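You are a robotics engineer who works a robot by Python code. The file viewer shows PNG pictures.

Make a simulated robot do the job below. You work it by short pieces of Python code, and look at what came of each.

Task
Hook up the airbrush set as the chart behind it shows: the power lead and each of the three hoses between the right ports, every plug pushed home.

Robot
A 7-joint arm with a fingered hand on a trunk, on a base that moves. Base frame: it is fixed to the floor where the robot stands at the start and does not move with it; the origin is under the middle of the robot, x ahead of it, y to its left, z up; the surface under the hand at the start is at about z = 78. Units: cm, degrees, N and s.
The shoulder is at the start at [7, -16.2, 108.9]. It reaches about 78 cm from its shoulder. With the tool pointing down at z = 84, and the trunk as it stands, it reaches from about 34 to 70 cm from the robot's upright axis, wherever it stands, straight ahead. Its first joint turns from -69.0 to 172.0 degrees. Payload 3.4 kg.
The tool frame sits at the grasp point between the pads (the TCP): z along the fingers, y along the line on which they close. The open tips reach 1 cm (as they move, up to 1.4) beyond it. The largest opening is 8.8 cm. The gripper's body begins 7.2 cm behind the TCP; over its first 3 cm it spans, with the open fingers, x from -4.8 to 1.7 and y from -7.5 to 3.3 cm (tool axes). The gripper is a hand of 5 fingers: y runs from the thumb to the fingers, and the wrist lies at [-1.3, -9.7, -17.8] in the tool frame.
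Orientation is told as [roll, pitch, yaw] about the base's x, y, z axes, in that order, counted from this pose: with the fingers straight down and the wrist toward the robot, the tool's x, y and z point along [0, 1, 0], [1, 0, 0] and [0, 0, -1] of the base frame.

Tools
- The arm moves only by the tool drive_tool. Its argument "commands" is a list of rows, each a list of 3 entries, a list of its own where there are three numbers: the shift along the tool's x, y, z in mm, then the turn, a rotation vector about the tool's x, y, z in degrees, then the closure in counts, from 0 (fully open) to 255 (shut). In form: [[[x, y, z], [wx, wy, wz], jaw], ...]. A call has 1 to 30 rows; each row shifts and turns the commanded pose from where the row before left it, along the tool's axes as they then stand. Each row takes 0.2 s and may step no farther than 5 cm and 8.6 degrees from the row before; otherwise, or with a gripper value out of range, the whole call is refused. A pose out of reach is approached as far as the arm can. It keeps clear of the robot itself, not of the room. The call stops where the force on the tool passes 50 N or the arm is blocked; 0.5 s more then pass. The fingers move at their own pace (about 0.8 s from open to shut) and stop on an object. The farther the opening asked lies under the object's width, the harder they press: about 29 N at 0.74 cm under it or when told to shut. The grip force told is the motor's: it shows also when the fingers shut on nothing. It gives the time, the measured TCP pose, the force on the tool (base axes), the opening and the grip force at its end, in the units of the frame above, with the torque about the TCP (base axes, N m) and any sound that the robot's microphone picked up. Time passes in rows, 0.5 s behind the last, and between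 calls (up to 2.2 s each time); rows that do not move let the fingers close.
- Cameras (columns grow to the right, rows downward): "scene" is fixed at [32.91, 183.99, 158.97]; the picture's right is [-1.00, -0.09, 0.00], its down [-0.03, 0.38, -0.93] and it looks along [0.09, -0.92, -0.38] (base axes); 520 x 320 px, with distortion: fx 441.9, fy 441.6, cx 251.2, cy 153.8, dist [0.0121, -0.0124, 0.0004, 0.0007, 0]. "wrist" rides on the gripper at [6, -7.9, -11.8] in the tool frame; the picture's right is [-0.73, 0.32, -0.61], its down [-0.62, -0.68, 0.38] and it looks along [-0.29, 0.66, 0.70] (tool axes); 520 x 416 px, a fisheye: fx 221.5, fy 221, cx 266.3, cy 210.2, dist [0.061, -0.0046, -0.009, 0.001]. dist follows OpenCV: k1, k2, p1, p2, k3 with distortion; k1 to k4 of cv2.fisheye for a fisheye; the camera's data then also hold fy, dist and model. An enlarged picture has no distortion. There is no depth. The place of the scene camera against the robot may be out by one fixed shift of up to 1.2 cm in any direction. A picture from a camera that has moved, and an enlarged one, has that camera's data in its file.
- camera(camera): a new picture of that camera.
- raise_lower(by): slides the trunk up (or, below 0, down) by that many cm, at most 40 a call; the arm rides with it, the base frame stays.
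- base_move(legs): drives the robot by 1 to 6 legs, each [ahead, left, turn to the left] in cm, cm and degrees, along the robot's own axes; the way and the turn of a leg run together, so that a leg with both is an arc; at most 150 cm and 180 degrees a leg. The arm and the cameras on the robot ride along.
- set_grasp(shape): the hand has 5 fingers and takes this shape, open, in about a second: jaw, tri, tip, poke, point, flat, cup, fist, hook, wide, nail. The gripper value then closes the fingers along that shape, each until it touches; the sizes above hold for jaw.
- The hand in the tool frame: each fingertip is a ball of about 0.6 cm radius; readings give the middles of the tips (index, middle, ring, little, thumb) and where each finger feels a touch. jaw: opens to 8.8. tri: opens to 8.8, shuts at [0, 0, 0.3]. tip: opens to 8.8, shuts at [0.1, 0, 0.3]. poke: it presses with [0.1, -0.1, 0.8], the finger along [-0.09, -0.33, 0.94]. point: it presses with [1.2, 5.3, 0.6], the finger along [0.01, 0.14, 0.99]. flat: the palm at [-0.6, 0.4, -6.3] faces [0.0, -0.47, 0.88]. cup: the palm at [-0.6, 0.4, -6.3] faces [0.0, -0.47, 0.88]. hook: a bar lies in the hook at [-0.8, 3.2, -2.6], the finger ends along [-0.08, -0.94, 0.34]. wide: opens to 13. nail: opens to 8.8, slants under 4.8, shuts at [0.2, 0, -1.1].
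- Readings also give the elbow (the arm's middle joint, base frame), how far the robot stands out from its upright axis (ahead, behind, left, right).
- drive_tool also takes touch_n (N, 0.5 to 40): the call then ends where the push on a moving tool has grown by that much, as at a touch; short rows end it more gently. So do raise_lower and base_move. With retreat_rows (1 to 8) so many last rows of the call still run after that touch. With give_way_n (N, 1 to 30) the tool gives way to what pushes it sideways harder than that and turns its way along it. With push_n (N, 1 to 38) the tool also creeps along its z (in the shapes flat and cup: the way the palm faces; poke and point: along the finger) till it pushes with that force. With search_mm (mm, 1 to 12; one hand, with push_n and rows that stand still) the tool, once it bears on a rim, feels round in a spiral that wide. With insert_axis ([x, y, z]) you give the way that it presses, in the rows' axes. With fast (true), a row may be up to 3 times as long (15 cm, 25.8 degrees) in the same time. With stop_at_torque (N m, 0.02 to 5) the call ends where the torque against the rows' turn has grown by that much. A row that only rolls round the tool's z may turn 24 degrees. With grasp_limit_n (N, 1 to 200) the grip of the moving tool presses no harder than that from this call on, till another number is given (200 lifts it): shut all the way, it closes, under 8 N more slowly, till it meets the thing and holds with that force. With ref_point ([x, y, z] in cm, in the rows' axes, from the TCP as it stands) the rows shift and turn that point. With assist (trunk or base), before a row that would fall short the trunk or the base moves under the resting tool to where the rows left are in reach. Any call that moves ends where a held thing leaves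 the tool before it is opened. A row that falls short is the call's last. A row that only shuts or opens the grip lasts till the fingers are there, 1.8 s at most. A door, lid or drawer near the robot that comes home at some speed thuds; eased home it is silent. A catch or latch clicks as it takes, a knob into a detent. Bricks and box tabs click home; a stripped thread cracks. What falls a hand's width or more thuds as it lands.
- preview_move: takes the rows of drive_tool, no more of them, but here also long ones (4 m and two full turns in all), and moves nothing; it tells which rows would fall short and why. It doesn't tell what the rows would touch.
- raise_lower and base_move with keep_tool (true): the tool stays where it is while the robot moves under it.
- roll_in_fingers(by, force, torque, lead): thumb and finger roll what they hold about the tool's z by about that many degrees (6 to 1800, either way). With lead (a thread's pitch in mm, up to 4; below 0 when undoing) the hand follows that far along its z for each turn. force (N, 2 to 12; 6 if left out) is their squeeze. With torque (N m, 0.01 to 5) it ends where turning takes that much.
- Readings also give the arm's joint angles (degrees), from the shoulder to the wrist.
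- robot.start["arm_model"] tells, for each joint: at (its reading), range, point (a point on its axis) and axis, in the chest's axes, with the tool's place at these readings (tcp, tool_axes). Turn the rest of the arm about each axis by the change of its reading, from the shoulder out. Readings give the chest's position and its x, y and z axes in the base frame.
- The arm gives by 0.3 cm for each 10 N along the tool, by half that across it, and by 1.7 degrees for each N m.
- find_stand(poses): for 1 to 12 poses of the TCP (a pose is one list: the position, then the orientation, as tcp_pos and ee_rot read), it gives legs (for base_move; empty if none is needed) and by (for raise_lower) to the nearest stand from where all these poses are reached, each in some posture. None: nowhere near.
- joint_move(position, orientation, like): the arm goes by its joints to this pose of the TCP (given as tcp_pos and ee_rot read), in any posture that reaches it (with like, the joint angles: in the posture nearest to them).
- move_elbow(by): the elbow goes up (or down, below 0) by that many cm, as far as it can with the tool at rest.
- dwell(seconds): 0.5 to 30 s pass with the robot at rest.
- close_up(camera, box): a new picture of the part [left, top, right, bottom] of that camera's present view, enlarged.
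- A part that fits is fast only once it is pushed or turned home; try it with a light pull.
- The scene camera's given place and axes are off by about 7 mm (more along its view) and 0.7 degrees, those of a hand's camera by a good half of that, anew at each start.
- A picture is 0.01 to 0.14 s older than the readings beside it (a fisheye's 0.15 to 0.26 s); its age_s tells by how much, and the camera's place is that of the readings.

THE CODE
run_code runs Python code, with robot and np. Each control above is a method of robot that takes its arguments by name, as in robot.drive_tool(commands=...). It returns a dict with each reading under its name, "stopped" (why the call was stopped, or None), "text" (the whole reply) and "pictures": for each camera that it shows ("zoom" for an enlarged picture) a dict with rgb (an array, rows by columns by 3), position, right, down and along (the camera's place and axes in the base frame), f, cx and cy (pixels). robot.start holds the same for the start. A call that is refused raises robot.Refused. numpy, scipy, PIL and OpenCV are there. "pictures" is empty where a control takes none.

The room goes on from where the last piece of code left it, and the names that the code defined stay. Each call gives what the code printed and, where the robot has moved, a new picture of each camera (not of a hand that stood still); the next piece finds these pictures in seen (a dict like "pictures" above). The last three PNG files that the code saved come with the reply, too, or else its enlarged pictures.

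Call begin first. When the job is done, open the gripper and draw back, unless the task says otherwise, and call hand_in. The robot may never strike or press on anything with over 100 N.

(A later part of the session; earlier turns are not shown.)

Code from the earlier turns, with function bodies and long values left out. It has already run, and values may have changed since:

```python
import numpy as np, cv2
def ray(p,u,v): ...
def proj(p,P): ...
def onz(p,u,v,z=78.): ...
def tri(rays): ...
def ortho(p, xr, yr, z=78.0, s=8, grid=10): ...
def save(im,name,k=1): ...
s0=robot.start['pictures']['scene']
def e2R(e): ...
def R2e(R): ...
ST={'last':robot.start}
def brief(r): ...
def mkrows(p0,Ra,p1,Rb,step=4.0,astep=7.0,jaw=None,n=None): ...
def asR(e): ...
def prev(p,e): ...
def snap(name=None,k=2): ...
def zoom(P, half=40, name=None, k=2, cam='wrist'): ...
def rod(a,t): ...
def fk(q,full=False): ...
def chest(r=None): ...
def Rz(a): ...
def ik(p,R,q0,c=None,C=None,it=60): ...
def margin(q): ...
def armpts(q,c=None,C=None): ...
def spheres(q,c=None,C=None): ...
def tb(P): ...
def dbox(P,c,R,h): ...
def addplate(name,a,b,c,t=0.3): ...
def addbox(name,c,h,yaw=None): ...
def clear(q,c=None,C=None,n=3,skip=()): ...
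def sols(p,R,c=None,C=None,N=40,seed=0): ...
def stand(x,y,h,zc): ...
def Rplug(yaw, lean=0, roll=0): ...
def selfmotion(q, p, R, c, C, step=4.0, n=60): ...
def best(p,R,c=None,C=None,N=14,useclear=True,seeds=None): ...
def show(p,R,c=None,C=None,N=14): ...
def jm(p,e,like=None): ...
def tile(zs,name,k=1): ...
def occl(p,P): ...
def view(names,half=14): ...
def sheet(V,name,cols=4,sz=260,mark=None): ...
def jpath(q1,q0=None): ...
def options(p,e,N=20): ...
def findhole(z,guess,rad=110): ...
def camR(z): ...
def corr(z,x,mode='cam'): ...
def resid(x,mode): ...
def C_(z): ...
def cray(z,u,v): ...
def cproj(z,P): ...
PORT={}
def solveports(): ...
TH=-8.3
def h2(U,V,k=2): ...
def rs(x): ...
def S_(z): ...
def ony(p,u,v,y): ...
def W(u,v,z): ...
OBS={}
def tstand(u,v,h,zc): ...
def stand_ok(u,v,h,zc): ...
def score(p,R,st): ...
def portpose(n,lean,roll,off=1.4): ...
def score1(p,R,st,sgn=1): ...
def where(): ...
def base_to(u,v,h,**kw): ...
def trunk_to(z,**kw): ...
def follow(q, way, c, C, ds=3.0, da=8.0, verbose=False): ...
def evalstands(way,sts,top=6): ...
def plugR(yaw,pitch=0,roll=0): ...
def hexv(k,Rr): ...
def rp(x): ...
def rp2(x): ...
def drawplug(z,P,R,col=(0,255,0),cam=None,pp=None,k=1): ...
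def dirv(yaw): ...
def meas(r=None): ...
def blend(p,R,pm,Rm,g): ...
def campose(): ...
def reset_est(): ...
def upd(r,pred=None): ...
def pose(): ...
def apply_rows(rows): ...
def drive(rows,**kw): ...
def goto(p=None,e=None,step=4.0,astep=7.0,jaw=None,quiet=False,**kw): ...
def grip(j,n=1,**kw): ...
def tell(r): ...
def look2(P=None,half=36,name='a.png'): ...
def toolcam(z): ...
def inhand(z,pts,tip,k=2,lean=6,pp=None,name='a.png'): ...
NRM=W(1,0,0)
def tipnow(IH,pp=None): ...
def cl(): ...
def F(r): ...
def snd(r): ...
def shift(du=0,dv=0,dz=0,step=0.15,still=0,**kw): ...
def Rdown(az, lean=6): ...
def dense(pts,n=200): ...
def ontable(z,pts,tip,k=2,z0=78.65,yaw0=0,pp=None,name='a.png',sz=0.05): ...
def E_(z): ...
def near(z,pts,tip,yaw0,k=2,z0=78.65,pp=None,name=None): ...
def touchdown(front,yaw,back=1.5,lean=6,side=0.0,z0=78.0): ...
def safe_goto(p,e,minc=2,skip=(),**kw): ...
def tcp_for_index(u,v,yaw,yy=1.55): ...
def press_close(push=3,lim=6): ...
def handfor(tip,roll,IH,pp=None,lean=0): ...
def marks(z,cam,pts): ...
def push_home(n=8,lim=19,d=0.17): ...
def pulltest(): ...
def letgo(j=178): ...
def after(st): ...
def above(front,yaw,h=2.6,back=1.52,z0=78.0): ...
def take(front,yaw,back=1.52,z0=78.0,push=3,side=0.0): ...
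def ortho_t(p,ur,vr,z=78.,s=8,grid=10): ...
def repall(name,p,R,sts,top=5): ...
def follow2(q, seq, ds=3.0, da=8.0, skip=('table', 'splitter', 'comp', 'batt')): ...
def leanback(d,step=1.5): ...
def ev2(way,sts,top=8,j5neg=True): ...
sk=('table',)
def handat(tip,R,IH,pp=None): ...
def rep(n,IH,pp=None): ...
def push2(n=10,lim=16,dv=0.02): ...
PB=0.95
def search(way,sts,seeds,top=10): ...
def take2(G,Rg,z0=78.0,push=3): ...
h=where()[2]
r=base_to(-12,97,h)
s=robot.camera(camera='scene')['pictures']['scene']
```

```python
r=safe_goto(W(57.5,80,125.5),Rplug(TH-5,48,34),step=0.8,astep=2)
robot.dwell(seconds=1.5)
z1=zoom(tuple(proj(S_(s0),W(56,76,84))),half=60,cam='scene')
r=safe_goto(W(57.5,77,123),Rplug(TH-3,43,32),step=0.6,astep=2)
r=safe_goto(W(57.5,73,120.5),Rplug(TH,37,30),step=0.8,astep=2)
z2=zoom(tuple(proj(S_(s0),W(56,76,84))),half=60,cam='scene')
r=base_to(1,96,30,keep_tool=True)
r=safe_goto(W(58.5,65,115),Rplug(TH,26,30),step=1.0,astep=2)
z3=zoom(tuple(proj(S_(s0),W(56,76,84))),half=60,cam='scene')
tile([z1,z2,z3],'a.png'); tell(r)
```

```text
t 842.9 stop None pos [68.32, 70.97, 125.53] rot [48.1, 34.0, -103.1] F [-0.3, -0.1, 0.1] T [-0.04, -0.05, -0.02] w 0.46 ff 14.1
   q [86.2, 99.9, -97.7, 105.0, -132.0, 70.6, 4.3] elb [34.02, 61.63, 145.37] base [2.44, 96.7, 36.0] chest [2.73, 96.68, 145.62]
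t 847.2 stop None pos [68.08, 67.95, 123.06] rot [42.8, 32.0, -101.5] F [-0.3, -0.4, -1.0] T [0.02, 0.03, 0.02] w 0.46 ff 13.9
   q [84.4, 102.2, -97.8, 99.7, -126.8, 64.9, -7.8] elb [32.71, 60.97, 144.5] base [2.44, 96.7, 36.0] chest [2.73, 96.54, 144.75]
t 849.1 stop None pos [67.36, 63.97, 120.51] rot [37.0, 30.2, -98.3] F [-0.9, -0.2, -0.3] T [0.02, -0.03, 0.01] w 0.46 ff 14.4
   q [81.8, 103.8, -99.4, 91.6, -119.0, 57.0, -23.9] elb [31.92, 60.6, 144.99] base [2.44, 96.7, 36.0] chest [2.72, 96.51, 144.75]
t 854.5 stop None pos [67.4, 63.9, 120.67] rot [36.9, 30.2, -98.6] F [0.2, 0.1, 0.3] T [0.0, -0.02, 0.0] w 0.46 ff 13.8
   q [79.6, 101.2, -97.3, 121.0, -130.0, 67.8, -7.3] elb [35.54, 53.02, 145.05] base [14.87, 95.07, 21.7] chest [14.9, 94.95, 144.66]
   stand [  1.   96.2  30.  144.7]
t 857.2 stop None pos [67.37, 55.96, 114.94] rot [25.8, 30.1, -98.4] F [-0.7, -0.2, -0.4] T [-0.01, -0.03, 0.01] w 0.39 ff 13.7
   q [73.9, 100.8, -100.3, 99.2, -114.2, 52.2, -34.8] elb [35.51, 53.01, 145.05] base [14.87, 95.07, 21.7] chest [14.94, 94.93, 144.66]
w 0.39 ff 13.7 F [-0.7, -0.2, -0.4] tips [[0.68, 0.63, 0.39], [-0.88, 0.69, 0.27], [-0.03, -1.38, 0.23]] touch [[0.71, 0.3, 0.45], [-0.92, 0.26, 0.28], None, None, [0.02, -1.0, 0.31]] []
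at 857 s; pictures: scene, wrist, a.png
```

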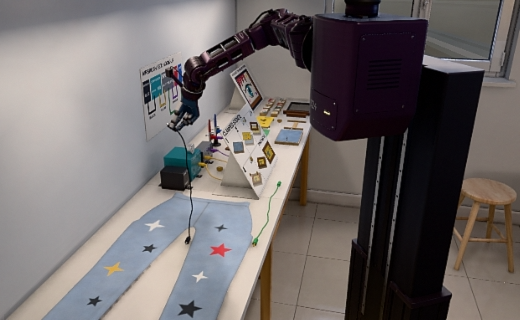

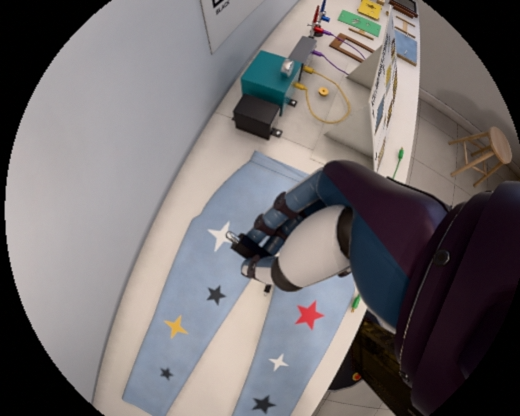

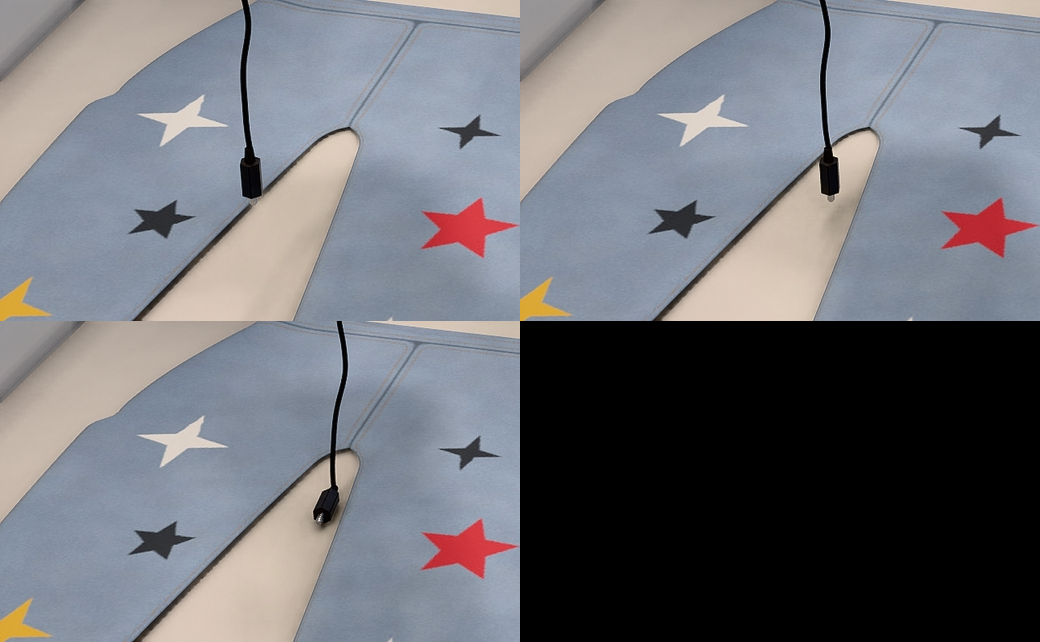

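```python
r=safe_goto(W(59.5,59,110),Rplug(TH-5,18,30),step=1.0,astep=2)
r=base_to(11,86,26,keep_tool=True); cl()
r=safe_goto(W(61,51,102),Rplug(TH-10,8,28),step=1.0,astep=2); cl()
r=base_to(20,80,25,keep_tool=True); cl()
r=trunk_to(139,keep_tool=True)
r=safe_goto(W(62.3,43,96),Rplug(TH-8,2,25),step=1.0,astep=2); cl(); tell(r)
z1=zoom(tuple(proj(S_(s0),W(58,55,84))),half=70,cam='scene',name='b.png')
a=zoom(pose()[0]+pose()[1]@[1.0,0,0.4],half=36,name='a.png')
```

```text
t 859.9 stop None pos [67.34, 49.89, 110.06] rot [18.3, 29.9, -103.2] F [-0.5, 0.4, -0.1] T [0.01, 0.02, -0.01] w 0.39 ff 14.2
   q [69.3, 94.1, -105.3, 78.0, -97.0, 44.6, -53.3] elb [39.02, 54.35, 143.58] base [14.87, 95.07, 21.7] chest [14.94, 94.92, 144.66]
t 864.4 stop None pos [67.35, 49.87, 110.09] rot [18.2, 29.9, -102.9] F [-0.3, -0.3, -0.4] T [0.02, 0.0, 0.0] w 0.39 ff 14.0
   q [64.9, 97.9, -101.0, 116.0, -124.4, 55.8, -16.2] elb [42.62, 40.29, 144.27] base [23.42, 84.02, 17.4] chest [23.34, 83.42, 144.1]
   stand [ 11.   86.5  25.7 144.1]
[(17.3, 'palm', 'sign'), (18.2, 'fing', 'sign'), (20.4, 'cam', 'wall'), (22.4, 'flange', 'sign')]
t 867.2 stop None pos [67.92, 41.64, 101.86] rot [8.5, 28.0, -107.8] F [0.4, -0.2, 0.3] T [-0.02, 0.02, 0.0] w 0.39 ff 14.3
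   q [57.6, 88.0, -105.8, 86.1, -104.7, 42.4, -40.0] elb [46.79, 41.85, 141.44] base [23.42, 84.02, 17.4] chest [23.34, 83.37, 144.1]
[(8.3, 'palm', 'sign'), (9.8, 'fing', 'sign'), (12.8, 'flange', 'sign'), (14.3, 'thumb', 'sign')]
t 870.2 stop None pos [67.79, 41.8, 102.05] rot [7.8, 28.3, -108.3] F [0.1, 0.8, -0.2] T [0.07, -0.03, 0.0] w 0.41 ff 13.7
   q [52.8, 93.4, -107.6, 112.9, -129.1, 46.8, -9.1] elb [52.18, 33.32, 143.09] base [30.8, 76.21, 17.6] chest [30.98, 75.87, 144.12]
   stand [ 19.5  79.9  25.9 144.1]
[(8.2, 'palm', 'sign'), (9.7, 'fing', 'sign'), (12.8, 'flange', 'sign'), (14.2, 'thumb', 'sign')]
t 871.7 stop None pos [67.82, 41.81, 102.1] rot [7.8, 28.3, -108.3] F [-0.8, 0.1, -0.7] T [-0.01, 0.0, 0.02] w 0.41 ff 14.0
   q [54.5, 101.4, -100.3, 120.6, -122.6, 54.0, -15.9] elb [48.89, 32.33, 140.55] base [30.8, 76.21, 17.6] chest [31.14, 75.86, 138.73]
t 874.5 stop None pos [67.9, 33.71, 95.84] rot [2.3, 24.8, -106.1] F [0.6, 0.1, -0.5] T [0.0, 0.03, -0.01] w 0.49 ff 13.6
   q [48.4, 94.0, -104.3, 96.1, -110.8, 41.5, -38.4] elb [51.99, 33.38, 137.77] base [30.8, 76.21, 17.6] chest [31.14, 75.85, 138.74]
[(5.5, 'palm', 'sign'), (6.6, 'flange', 'sign'), (7.5, 'fing', 'sign'), (10.4, 'thumb', 'sign')]
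w 0.49 ff 13.6 F [0.6, 0.1, -0.5] tips [[0.72, 0.76, 0.31], [-0.76, 0.74, 0.28], [0.0, -1.3, 0.28]] touch [[0.66, 0.38, 0.23], [-0.73, 0.4, 0.34], None, None, [0.04, -0.95, 0.31]] []
at 874 s; pictures: scene, wrist, b.png, a.png
```

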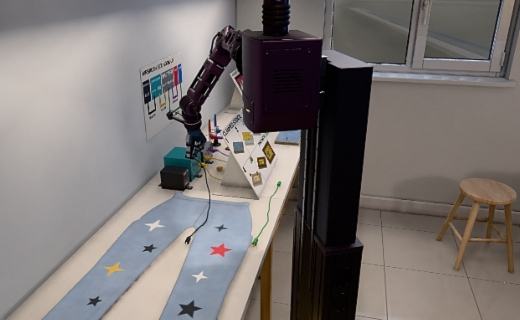

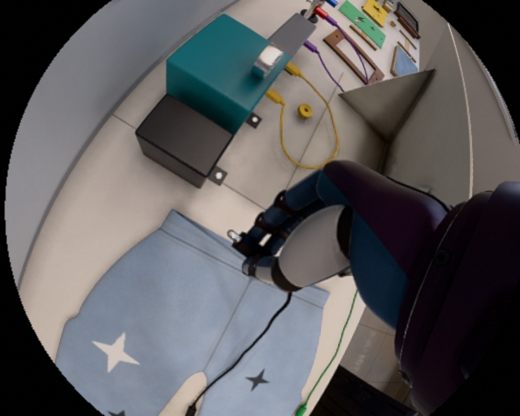

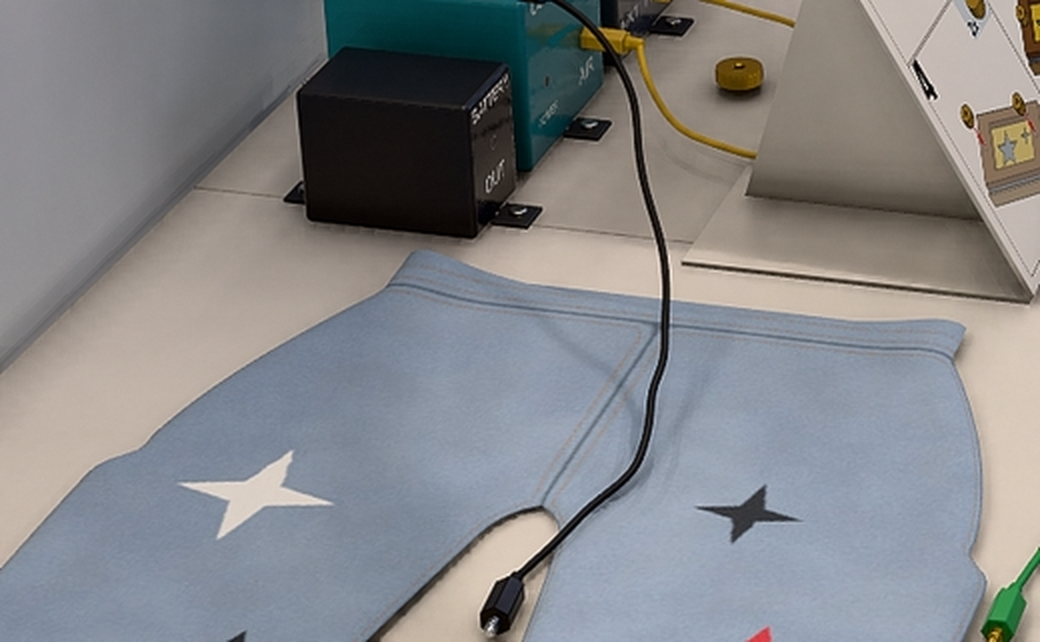

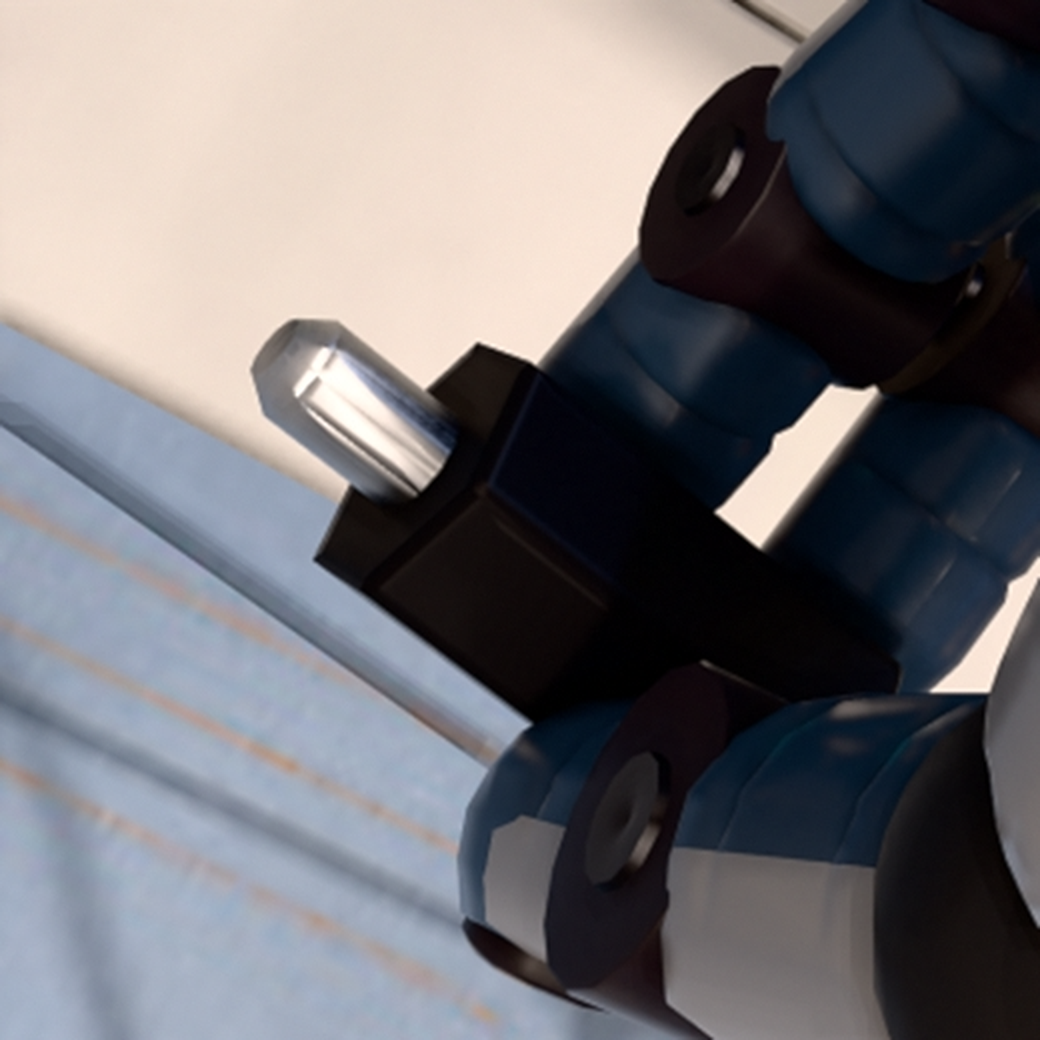

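```python
IH=inhand(a,[(3,0,(478,343)),(2,0,(537,365)),(1,0,(481,488)),(0,0,(368,592)),(5,0,(315,558)),(2,1,(900,660))],(279,347),lean=0,pp=PB)
Ph,Rh=handfor(PORT['out']-1.0*NRM+W(0,0.08,-0.35),20,IH,pp=PB); print(tb(Ph),R2e(Rh), tb(PORT['out']))
q0=np.array(ST['last']['joint angles'],float); st=where(); c_,C_2=tstand(*st[:3],126)
for d in (0,1.0,2.0):
    q,ok=ik(Ph+d*NRM,Rh,q0,c_,C_2); print(d,ok,np.round(q),clear(q,c_,C_2,n=5,skip=('table',)))
```

```text
front [ 1.6  -0.47  0.28] yaw,pitch,roll [2.8 5.1 1.8] sd [0.02 0.04 0.07 0.43 0.61 0.76] res [ 0.5  0.3 -0.5  0.   0.3  0.8  0.5 -0.6  1.5  0.2 -0.8 -0.2 -1.2 -0.7
 -2.9  0.5  0.4  0.9]
[63.54145526 34.07689149 83.09545816] [  -6.14581052   19.84794421 -101.31206569] [67.08342611 34.51339359 83.17951236]
0 True [  47.   89. -105.   70.  -88.   44.  -77.] [(1.2, 'palm', 'comp'), (2.2, 'fing', 'batt'), (2.3, 'thumb', 'batt'), (2.4, 'palm', 'batt'), (2.6, 'fing', 'comp')]
1.0 True [  48.   87. -105.   67.  -87.   45.  -79.] [(0.3, 'palm', 'comp'), (1.2, 'fing', 'batt'), (1.6, 'thumb', 'batt'), (1.7, 'fing', 'comp'), (1.7, 'palm', 'batt')]
2.0 True [  48.   86. -104.   64.  -85.   46.  -81.] [(-0.6, 'palm', 'comp'), (0.3, 'fing', 'batt'), (0.9, 'fing', 'comp'), (1.1, 'palm', 'batt'), (1.1, 'thumb', 'batt')]
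at 874 s; pictures: a.png
```

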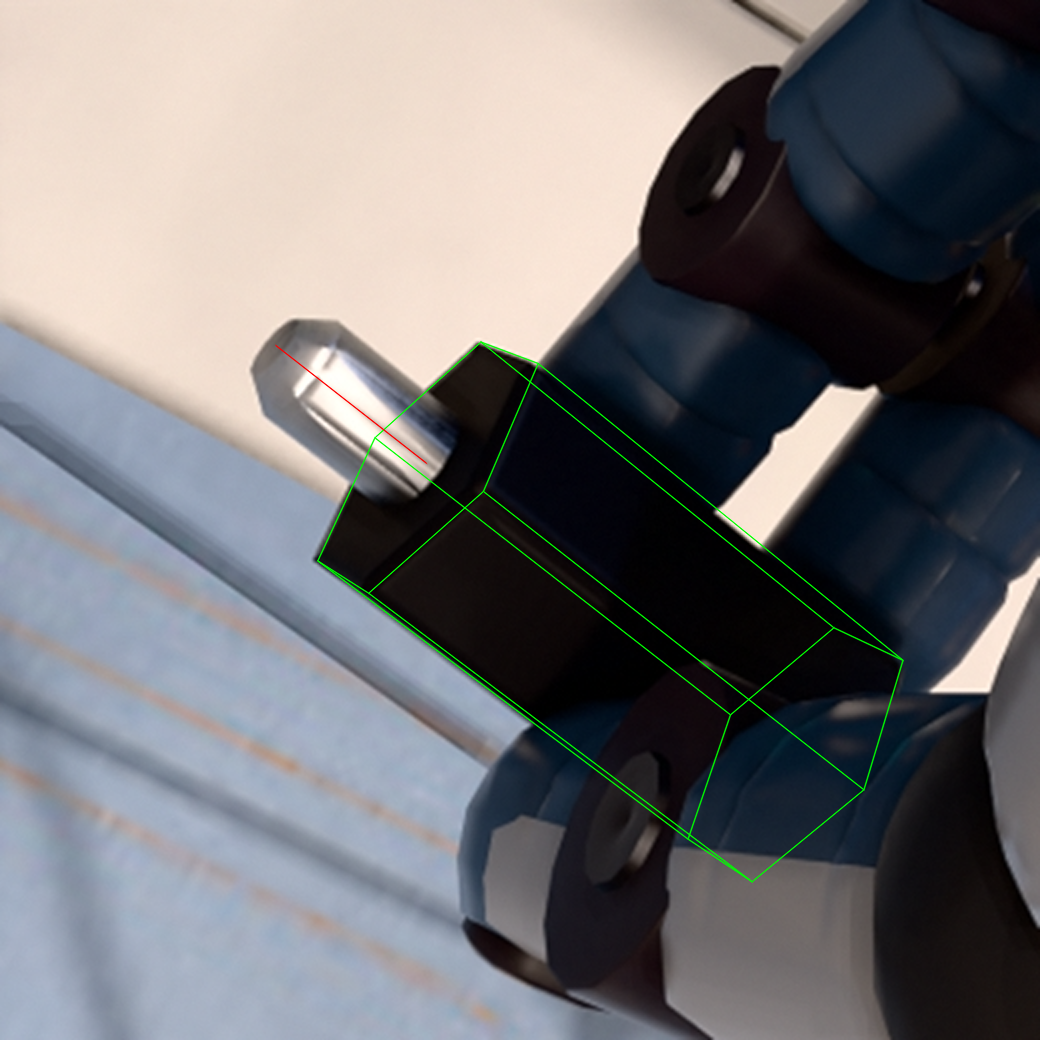

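```python
def Rfor(IH,lean,roll,dy=0):
    R=Rplug(TH,lean,roll); ax=Rz(-TH)@R@IH[1][:,0]
    R=Rz(-np.degrees(np.arctan2(ax[1],ax[0]))+dy)@R; print('plug axis',np.round(Rz(-TH)@R@IH[1][:,0],3)); return R
Rh=Rfor(IH,-1,20)
Ph=handat(PORT['out']-1.0*NRM+W(0,0.08,-0.3),Rh,IH,PB)
r=safe_goto(Ph-0.8*NRM+W(0,4,9),Rh,step=1.0,astep=2); cl()
r=trunk_to(ST['last']['chest position'][2]-7,touch_n=5); cl()
r=goto(Ph-0.8*NRM+W(0,0,0.5),Rh,step=0.5,touch_n=4)
r=goto(Ph,Rh,step=0.25,touch_n=4); r=grip(255,2); cl()
z1=zoom(tuple(proj(S_(s0),W(58,55,84))),half=70,cam='scene',name='b.png')
a,c=look2(PORT['out']-0.6*NRM,half=50); rep('out',IH,PB)
```

```text
plug axis [0.996 0.    0.084]
t 876.4 stop None pos [67.62, 28.74, 91.93] rot [-1.1, 20.0, -99.6] F [0.7, 1.0, -0.6] T [0.01, 0.04, -0.02] w 0.42 ff 13.5
   q [44.0, 86.4, -107.1, 79.6, -104.8, 35.9, -53.5] elb [53.84, 34.53, 134.78] base [30.8, 76.21, 17.6] chest [31.16, 75.84, 138.74]
[(6.1, 'flange', 'sign'), (7.0, 'palm', 'sign'), (7.5, 'fing', 'fin2'), (8.4, 'palm', 'fin2')]
t 881.2 stop None pos [67.68, 28.75, 85.05] rot [-1.0, 20.0, -99.5] F [-0.9, 1.7, -0.4] T [0.04, 0.02, -0.01] w 0.45 ff 14.2
   q [49.3, 85.5, -113.7, 78.8, -104.1, 34.8, -53.3] elb [54.54, 34.74, 128.27] base [30.8, 76.21, 17.6] chest [30.96, 75.82, 132.22]
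[(4.0, 'fing', 'batt'), (4.4, 'palm', 'fin2'), (4.8, 'palm', 'batt'), (4.8, 'thumb', 'batt')]
t 883.4 stop None pos [66.92, 24.66, 83.38] rot [-1.1, 20.1, -99.5] F [-0.5, -0.2, -0.5] T [0.02, -0.03, 0.01] w 0.45 ff 13.9
   q [43.5, 81.7, -114.7, 66.2, -87.5, 27.7, -69.2] elb [55.32, 35.15, 126.56] base [30.8, 76.21, 17.6] chest [30.96, 75.8, 132.22]
t 884.7 stop None pos [67.79, 24.66, 82.73] rot [-1.1, 20.1, -99.4] F [-0.3, 0.0, -0.4] T [-0.03, 0.03, -0.02] w 0.45 ff 13.8
   q [42.8, 79.7, -114.0, 62.7, -83.9, 28.1, -72.5] elb [56.19, 35.71, 125.47] base [30.8, 76.21, 17.6] chest [30.96, 75.81, 132.22]
[(1.9, 'palm', 'comp'), (2.6, 'fing', 'batt'), (2.8, 'palm', 'batt'), (2.8, 'thumb', 'batt')]
tipnow [66.06 34.57 82.8 ] port px [751. 259.] tipnow px [809. 286.] wrist tip [299. 269.] port [248. 217.]
at 885 s; pictures: scene, wrist, b.png, a.png
```

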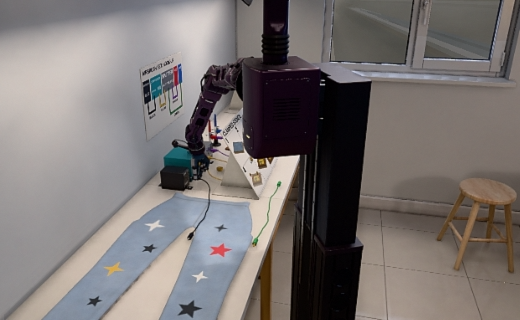

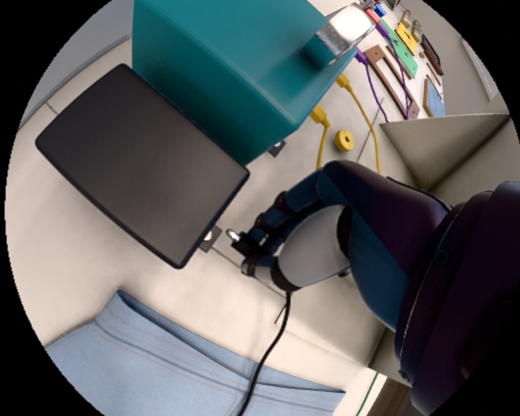

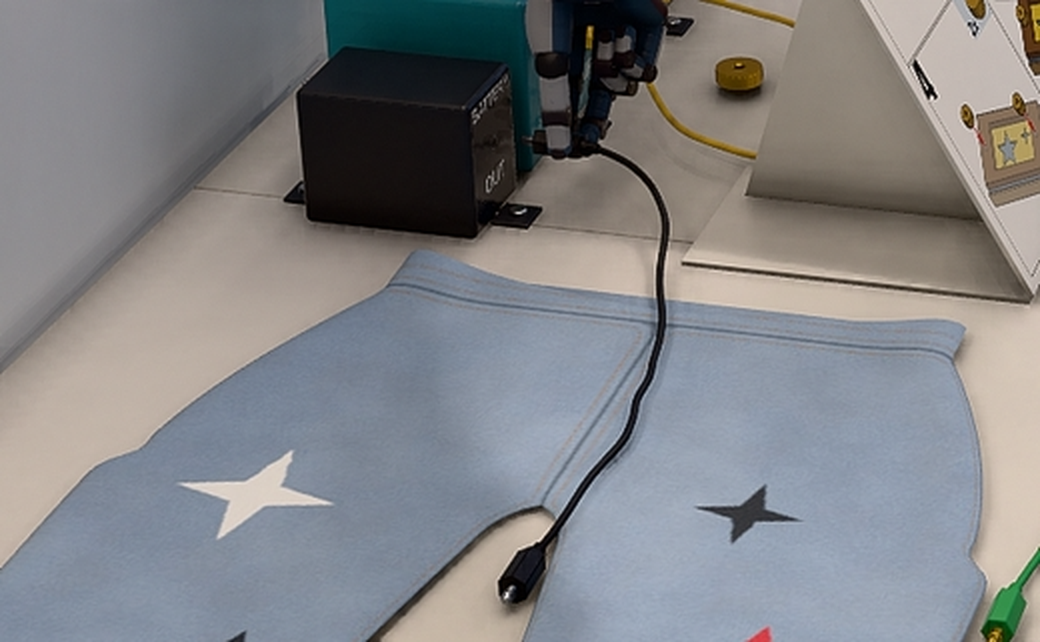

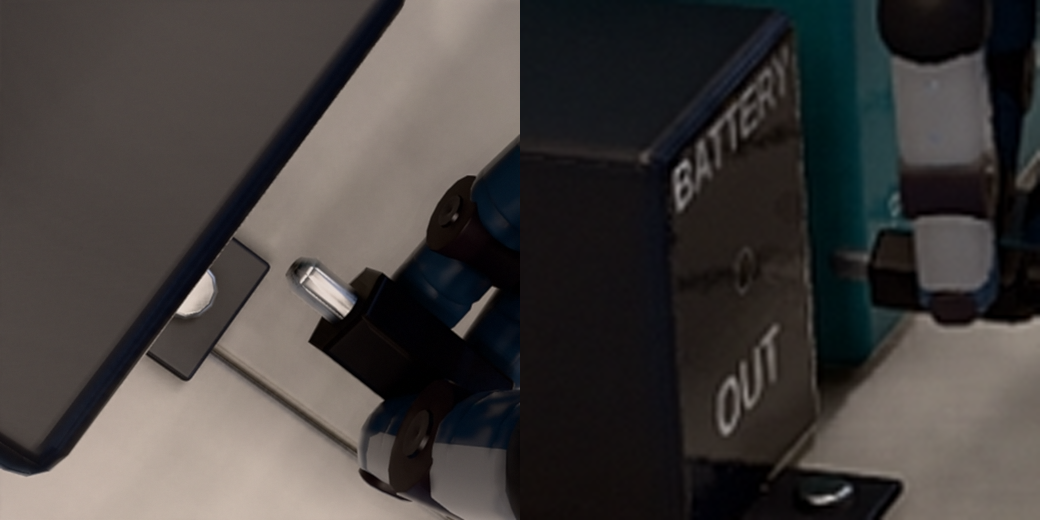

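```python
w=snap()
zc=zoom((213,220),half=75,name='a.png')
print('bracket corners',[np.round(tb(onz(E_(a),u,v,78.25)),2) for u,v in [(270,266),(189,380)]],'screw',np.round(tb(onz(E_(a),190,290,78.45)),2))
print('pin tip',np.round(tb(tipnow(IH,PB)),2))
print('port by scene ray at v=34.5:',[np.round(tb(P),2) for P in [ (lambda o,d: o+d*(vv-tb(o)[1])/(Rz(-TH)@d)[1])(*ray(S_(c),745-520,272)) for vv in (34.5,34.8)]])
print('tip by scene ray',[np.round(tb(P),2) for P in [ (lambda o,d: o+d*(vv-tb(o)[1])/(Rz(-TH)@d)[1])(*ray(S_(c),829-520,263)) for vv in (34.57,)]])
```

```text
bracket corners [array([65.38, 33.85, 78.25]), array([65.38, 36.16, 78.25])] screw [66.29 35.   78.45]
pin tip [66.06 34.57 82.8 ]
port by scene ray at v=34.5: [array([67.21, 34.5 , 82.92]), array([67.08, 34.8 , 83.07])]
tip by scene ray [array([65.68, 34.57, 83.26])]
at 885 s; pictures: a.png
```

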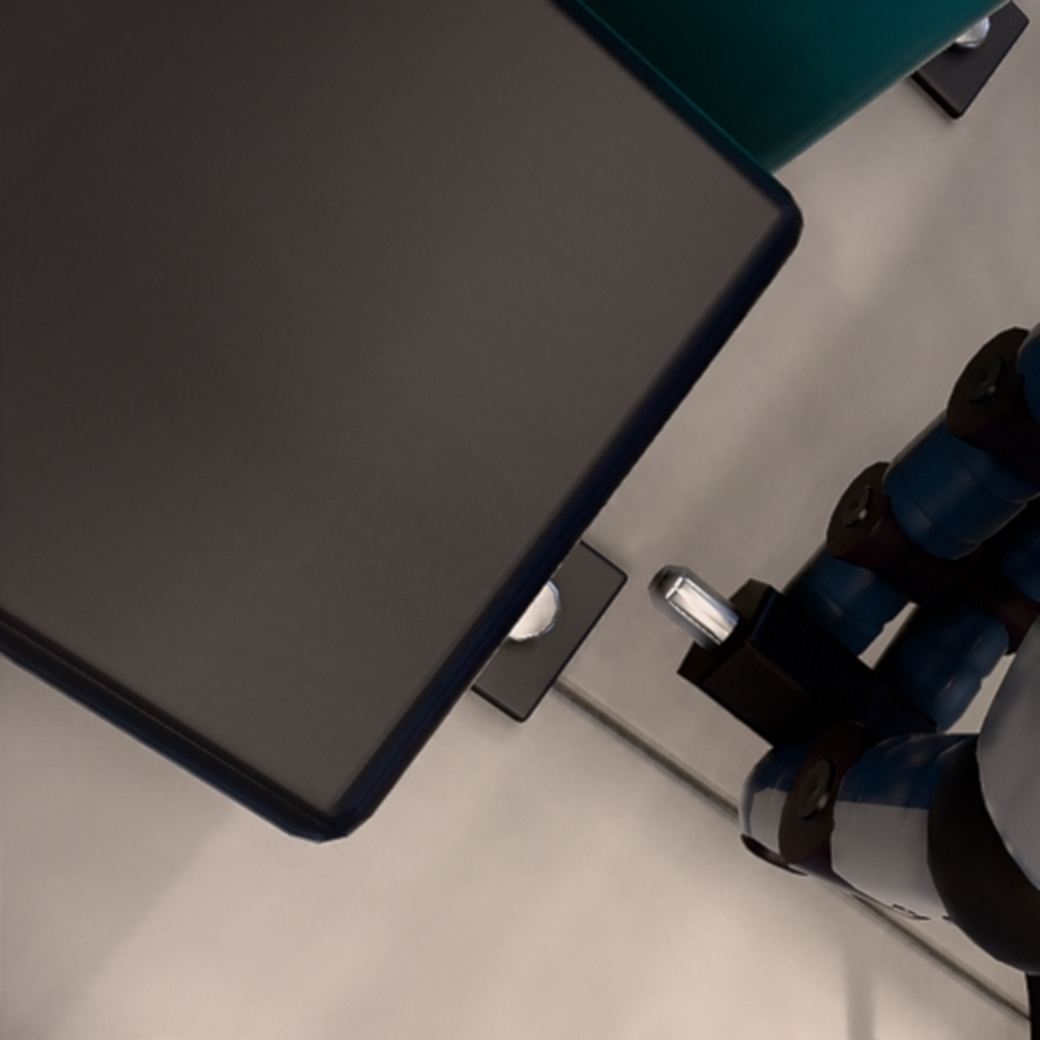

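```python
for z in (85.8,86.1,86.4):
    A=tb(onz(E_(zc),*h2(778,208,2),z)); B=tb(onz(E_(zc),*h2(328,815,2),z)); print(z,np.round(A,2),np.round(B,2),'mid v',round((A[1]+B[1])/2,2))
for z in (78.0,78.25,78.5):
    A=tb(onz(E_(zc),*h2(627,577,2),z)); B=tb(onz(E_(zc),*h2(523,722,2),z)); C_3=tb(onz(E_(zc),*h2(957,119,2),z)); D=tb(onz(E_(zc),*h2(1029,20,2),z)); print(z,np.round(A,2),np.round(B,2),'mid v',round((A[1]+B[1])/2,2),'comp foot mid',np.round((C_3+D)/2,2))
print({k:np.round(tb(v),2).tolist() for k,v in PORT.items()}); print(tb(OBS['batt'][0]),tb(OBS['comp'][0]))
```

```text
85.8 [67.89 31.99 85.8 ] [67.85 38.02 85.8 ] mid v 35.0
86.1 [67.94 32.14 86.1 ] [67.89 38.   86.1 ] mid v 35.07
86.4 [67.98 32.3  86.4 ] [67.94 37.99 86.4 ] mid v 35.14
78.0 [65.34 33.8  78.  ] [65.35 36.16 78.  ] mid v 34.98 comp foot mid [65.27 23.31 78.  ]
78.25 [65.39 33.85 78.25] [65.4  36.18 78.25] mid v 35.02 comp foot mid [65.33 23.51 78.25]
78.5 [65.45 33.9  78.5 ] [65.46 36.2  78.5 ] mid v 35.05 comp foot mid [65.38 23.7  78.5 ]
{'red': [66.93, -5.53, 85.66], 'blue': [66.91, -14.55, 85.53], 'input': [66.97, 12.33, 82.92], 'fine': [66.97, 7.89, 82.84], 'wide': [66.98, 3.43, 82.76], 'out': [67.08, 34.51, 83.18], 'power': [67.03, 26.31, 83.11], 'air': [67.02, 20.02, 83.01]}
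[71.2 34.5 82. ] [72.2 23.1 83.4]
at 885 s; pictures: none, as the robot has not moved
```

```python
r=shift(0.5,0.46,-0.1,step=0.2,still=1,touch_n=4)
r=shift(0.5,0,0,step=0.2,still=2,touch_n=4)
a,c=look2(PORT['out']-0.6*NRM,half=50); rep('out',IH,PB); cl()
```

```text
stop: None | tcp [64.01 34.53 82.74] F [-0.8  0.3 -0.9] w 0.45 ff 14.1 []
stop: None | tcp [64.53 34.56 82.74] F [ 0.  -0.3  0.2] w 0.45 ff 13.8 []
tipnow [67.08 35.08 82.69] port px [751. 259.] tipnow px [741. 300.] wrist tip [198. 256.] port [235. 218.]
[(1.1, 'palm', 'comp'), (1.6, 'fing', 'batt'), (1.9, 'palm', 'batt'), (1.9, 'thumb', 'batt')]
at 888 s; pictures: scene, wrist, a.png
```

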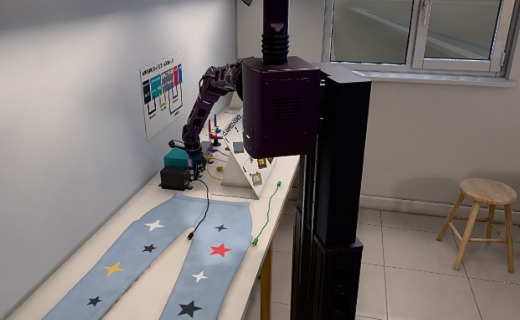

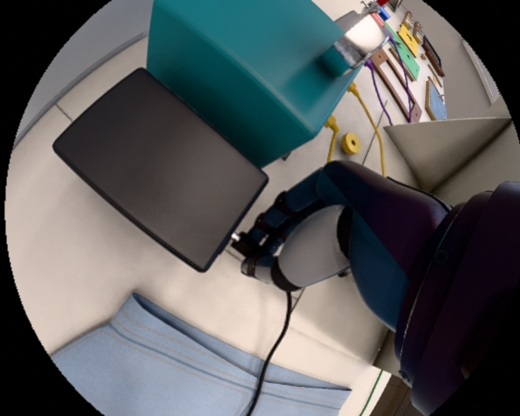

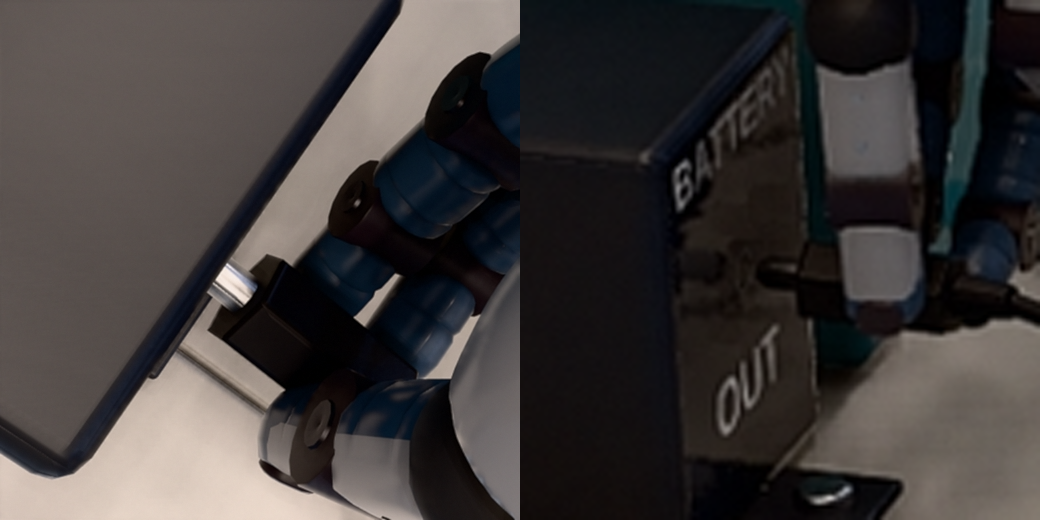

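```python
for i in range(4):
    r=shift(0.2,0,0,step=0.2,still=3)
    if F(r)[0]<-3.5: break
a,c=look2(PORT['out']-0.6*NRM,half=50); rep('out',IH,PB); tell(r); cl()
```

```text
stop: None | tcp [64.71 34.54 82.73] F [ 0.5  0.7 -1. ] w 0.45 ff 14.0 []
stop: None | tcp [64.92 34.51 82.74] F [-1.4 -1.8 -2.2] w 0.48 ff 13.8 []
stop: None | tcp [65.12 34.5  82.74] F [-3.5 -1.  -1.9] w 0.47 ff 13.6 []
stop: None | tcp [65.29 34.52 82.76] F [-3.3 -2.  -1.3] w 0.48 ff 13.8 []
tipnow [67.84 35.04 82.7 ] port px [751. 259.] tipnow px [698. 294.] wrist tip [156. 229.] port [237. 230.]
w 0.48 ff 13.8 F [-3.6, -1.5, -1.3] tips [[0.89, 0.81, 0.37], [-0.78, 0.75, 0.28], [-0.07, -1.22, 0.33]] touch [[0.87, 0.37, 0.4], [-0.82, 0.51, 0.33], None, None, [-0.03, -0.97, 0.33]] []
[(0.4, 'palm', 'comp'), (0.8, 'fing', 'batt'), (1.3, 'thumb', 'batt'), (1.4, 'palm', 'batt')]
at 893 s; pictures: scene, wrist, a.png
```

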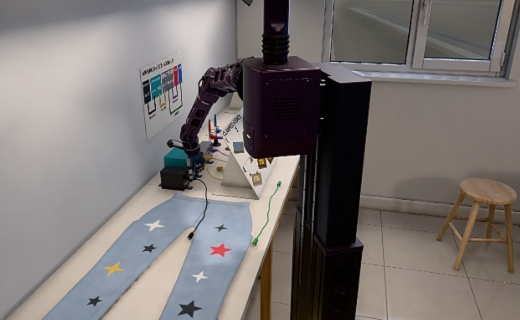

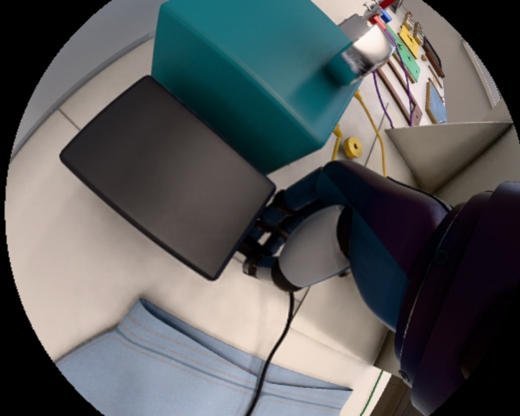

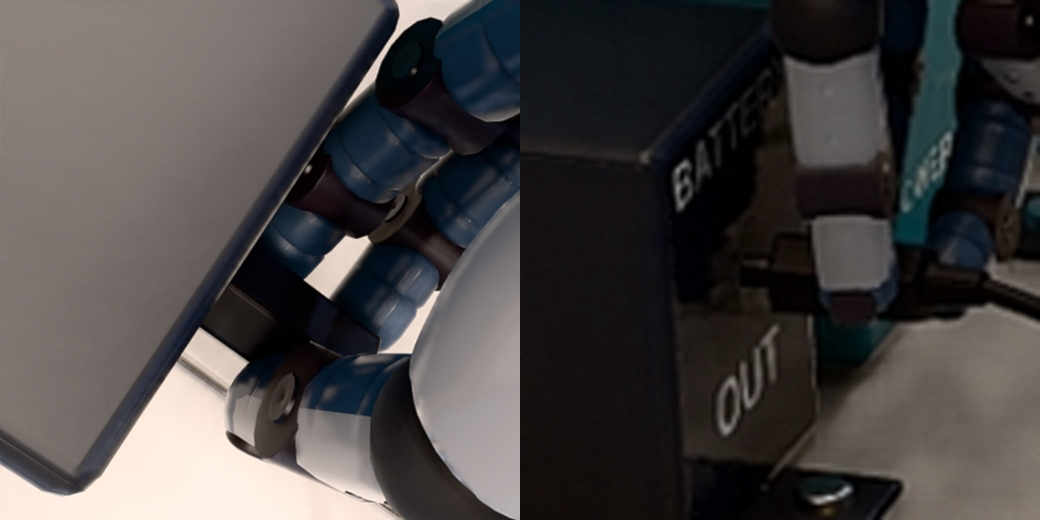

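```python
r=shift(0.08,0,0.08,still=1)
r=leanback(4); r=shift(0.08,0,0.03,still=1); r=leanback(3)
p,R=pose(); r=goto(p,Rz(-2)@R,astep=1); 
r=grip(255,1,grasp_limit_n=22); tell(r); print(R2e(pose()[1]))
r=push2(n=8,lim=15,dv=0.01)
a,c=look2(PORT['out']-0.6*NRM,half=50); cl()
```

```text
stop: None | tcp [65.34 34.5  82.85] F [-4.1 -1.4 -2.2] w 0.56 ff 13.9 []
t 893.9 stop None pos [69.68, 24.83, 82.98] rot [2.6, 20.2, -98.2] F [-3.3, -0.3, -1.9] T [-0.01, 0.07, 0.01] w 0.58 ff 13.9
   q [43.1, 78.9, -113.3, 61.9, -86.1, 26.1, -69.6] elb [56.16, 36.01, 125.17] base [30.8, 76.21, 17.6] chest [31.07, 75.82, 132.11]
F [-3.6  0.9 -1.9]
stop: None | tcp [65.36 34.53 82.87] F [-5.   0.7 -1.5] w 0.58 ff 13.7 []
t 895.5 stop None pos [69.67, 24.81, 82.73] rot [5.7, 20.3, -97.1] F [-4.7, 1.0, -2.5] T [0.0, 0.05, -0.01] w 0.58 ff 14.3
   q [42.6, 79.7, -114.3, 64.0, -91.3, 21.8, -63.3] elb [55.9, 35.79, 125.36] base [30.8, 76.21, 17.6] chest [31.08, 75.8, 132.11]
F [-3.7  0.7 -2.3]
t 896.7 stop None pos [69.67, 24.79, 82.72] rot [5.8, 20.1, -99.1] F [-6.0, 0.7, -2.5] T [-0.01, 0.08, 0.0] w 0.55 ff 14.0
   q [42.9, 79.6, -114.3, 64.2, -92.1, 22.7, -60.6] elb [56.01, 35.54, 125.54] base [30.8, 76.21, 17.6] chest [31.09, 75.78, 132.11]
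w 0.42 ff 22.2 F [-5.2, 0.9, -2.6] tips [[0.63, 0.73, 0.42], [-0.67, 0.66, 0.35], [-0.01, -1.22, 0.26]] touch [[0.63, 0.37, 0.41], [-0.71, 0.42, 0.35], None, None, [-0.07, -0.92, 0.37]] []
[  5.91214202  20.15907636 -99.11935196]
stop: None | tcp [65.45 34.51 82.78] F [-7.1 -0.9 -3.4] w 0.31 ff 22.0 []
    [[0.93, 0.69, 0.36], [-0.78, 0.67, 0.3], [0.02, -1.36, 0.29]]
stop: None | tcp [65.6  34.54 82.82] F [-7.   0.9 -2. ] w 0.38 ff 22.1 []
    [[0.45, 0.79, 0.44], [-0.91, 0.64, 0.28], [-0.09, -1.17, 0.24]]
stop: None | tcp [65.72 34.52 82.83] F [-6.8 -1.  -2.7] w 0.37 ff 22.1 []
    [[0.76, 0.68, 0.39], [-1.03, 0.79, 0.36], [-0.17, -1.17, 0.28]]
stop: None | tcp [65.83 34.53 82.85] F [-9.8  0.3 -1.7] w 0.36 ff 22.3 []
    [[0.74, 0.67, 0.42], [-1.03, 0.79, 0.36], [-0.11, -1.2, 0.18]]
stop: None | tcp [65.91 34.52 82.89] F [-12.2  -0.2  -2.7] w 0.36 ff 21.9 []
    [[0.74, 0.67, 0.42], [-1.03, 0.79, 0.36], [-0.18, -1.2, 0.14]]
stop: None | tcp [66.06 34.49 82.89] F [-10.5  -0.5  -3.1] w 0.36 ff 22.3 ['heard: snap']
    [[0.74, 0.67, 0.42], [-1.03, 0.79, 0.36], [-0.12, -1.17, 0.2]]
w 0.36 ff 22.3 F [-10.5, 1.0, -3.1] tips [[0.74, 0.67, 0.42], [-1.03, 0.79, 0.36], [-0.12, -1.17, 0.2]] touch [[0.63, 0.46, 0.47], [-0.97, 0.37, 0.33], None, None, [-0.03, -0.96, 0.28]] ['heard: snap']
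[(0.5, 'fing', 'batt'), (0.5, 'palm', 'comp'), (1.2, 'thumb', 'batt'), (1.3, 'palm', 'batt')]
at 903 s; pictures: scene, wrist, a.png
```

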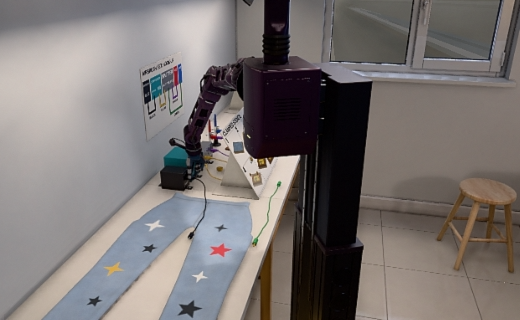

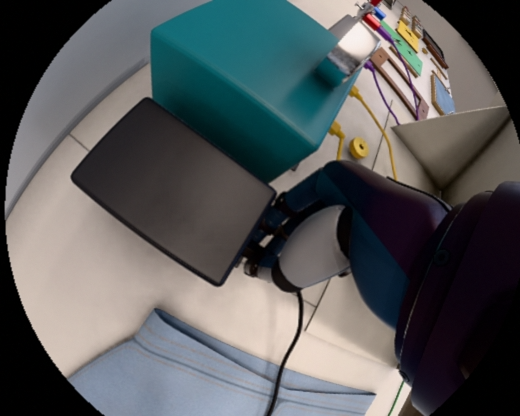

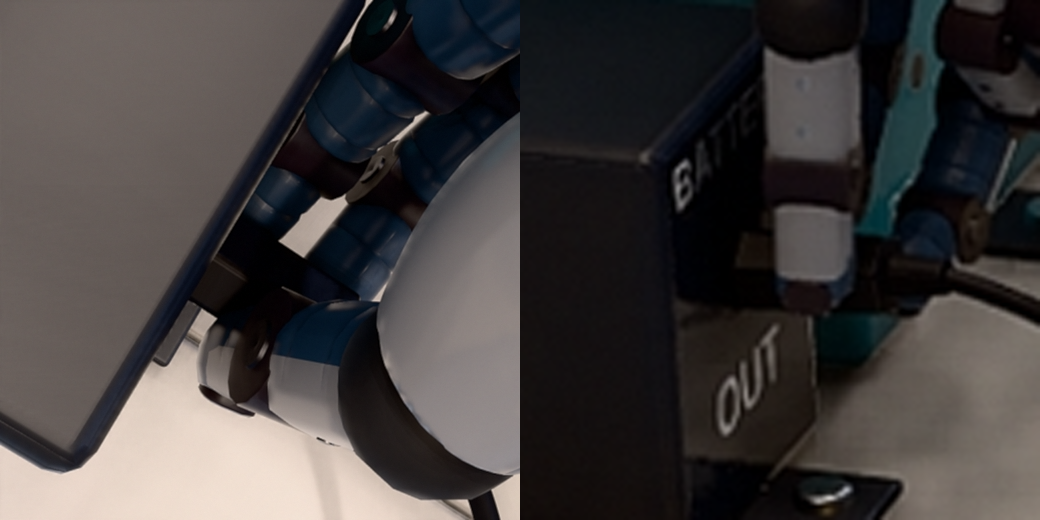

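```python
ok=pulltest()
r=letgo(184)
r=shift(-1.2,0,0.5,step=0.4,touch_n=5); cl()
r=trunk_to(ST['last']['chest position'][2]+10,touch_n=6); cl()
a,c=look2(PORT['out']-0.6*NRM,half=50)
z1=zoom(tuple(proj(S_(s0),W(58,55,80))),half=60,cam='scene',name='b.png')
```

```text
stop: None | tcp [65.97 34.45 82.87] F [-6.1 -0.9 -2.1] w 0.47 ff 16.0 []
stop: None | tcp [65.93 34.44 82.85] F [-4.  -2.  -3.4] w 0.36 ff 15.7 []
stop: None | tcp [65.83 34.45 82.86] F [-4.8 -1.7 -2.4] w 0.45 ff 15.7 []
stop: None | tcp [65.74 34.45 82.85] F [-4.1 -0.3 -2.9] w 0.43 ff 16.4 []
stop: None | tcp [65.68 34.48 82.86] F [-2.4 -0.9 -3.3] w 0.38 ff 15.9 []
stop: None | tcp [65.64 34.51 82.86] F [ 0.7 -1.7 -3. ] w 0.44 ff 15.5 []
stop: None | tcp [65.58 34.53 82.85] F [ 4.1 -0.3 -2.4] w 0.49 ff 15.9 []
holds
stop: None | tcp [65.68 34.53 82.85] F [-0.3 -1.2 -2.4] w 0.4 ff 16.2 []
w 2.43 ff 0.0 F [0.3, -0.6, 0.1] tips [[0.71, 1.89, 0.4], [-0.69, 1.81, 0.26], [-0.01, -1.85, 0.26]] touch None []
stop: None | tcp [65.15 34.55 82.88] F [ 0.4 -0.1 -0.6] w 2.43 ff 0.1 []
t 916.3 stop None pos [69.45, 24.57, 85.91] rot [6.2, 20.0, -99.0] F [-0.7, -0.3, -0.2] T [0.02, 0.01, -0.03] w 2.43 ff 0.1
   q [45.9, 86.2, -111.9, 71.8, -98.7, 26.7, -57.7] elb [54.17, 34.47, 127.88] base [30.8, 76.21, 17.6] chest [31.1, 75.81, 132.18]
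stop: None | tcp [63.84 34.2  86.32] F [-0.3  0.4  0.8] w 2.43 ff 0.1 []
[(3.4, 'fing', 'comp'), (3.7, 'palm', 'comp'), (4.0, 'fing', 'batt'), (4.2, 'palm', 'fin2')]
t 924.3 stop None pos [68.14, 24.61, 96.39] rot [6.2, 20.1, -99.1] F [0.5, -0.4, 0.1] T [0.0, 0.01, 0.03] w 2.43 ff 0.0
   q [54.6, 89.2, -120.6, 76.2, -102.8, 26.8, -54.2] elb [53.0, 33.94, 138.92] base [30.8, 76.21, 17.6] chest [31.07, 75.78, 141.75]
[(6.4, 'flange', 'sign'), (6.4, 'palm', 'sign'), (8.3, 'fing', 'sign'), (9.2, 'fing', 'gauge')]
at 924 s; pictures: scene, wrist, a.png, b.png
```

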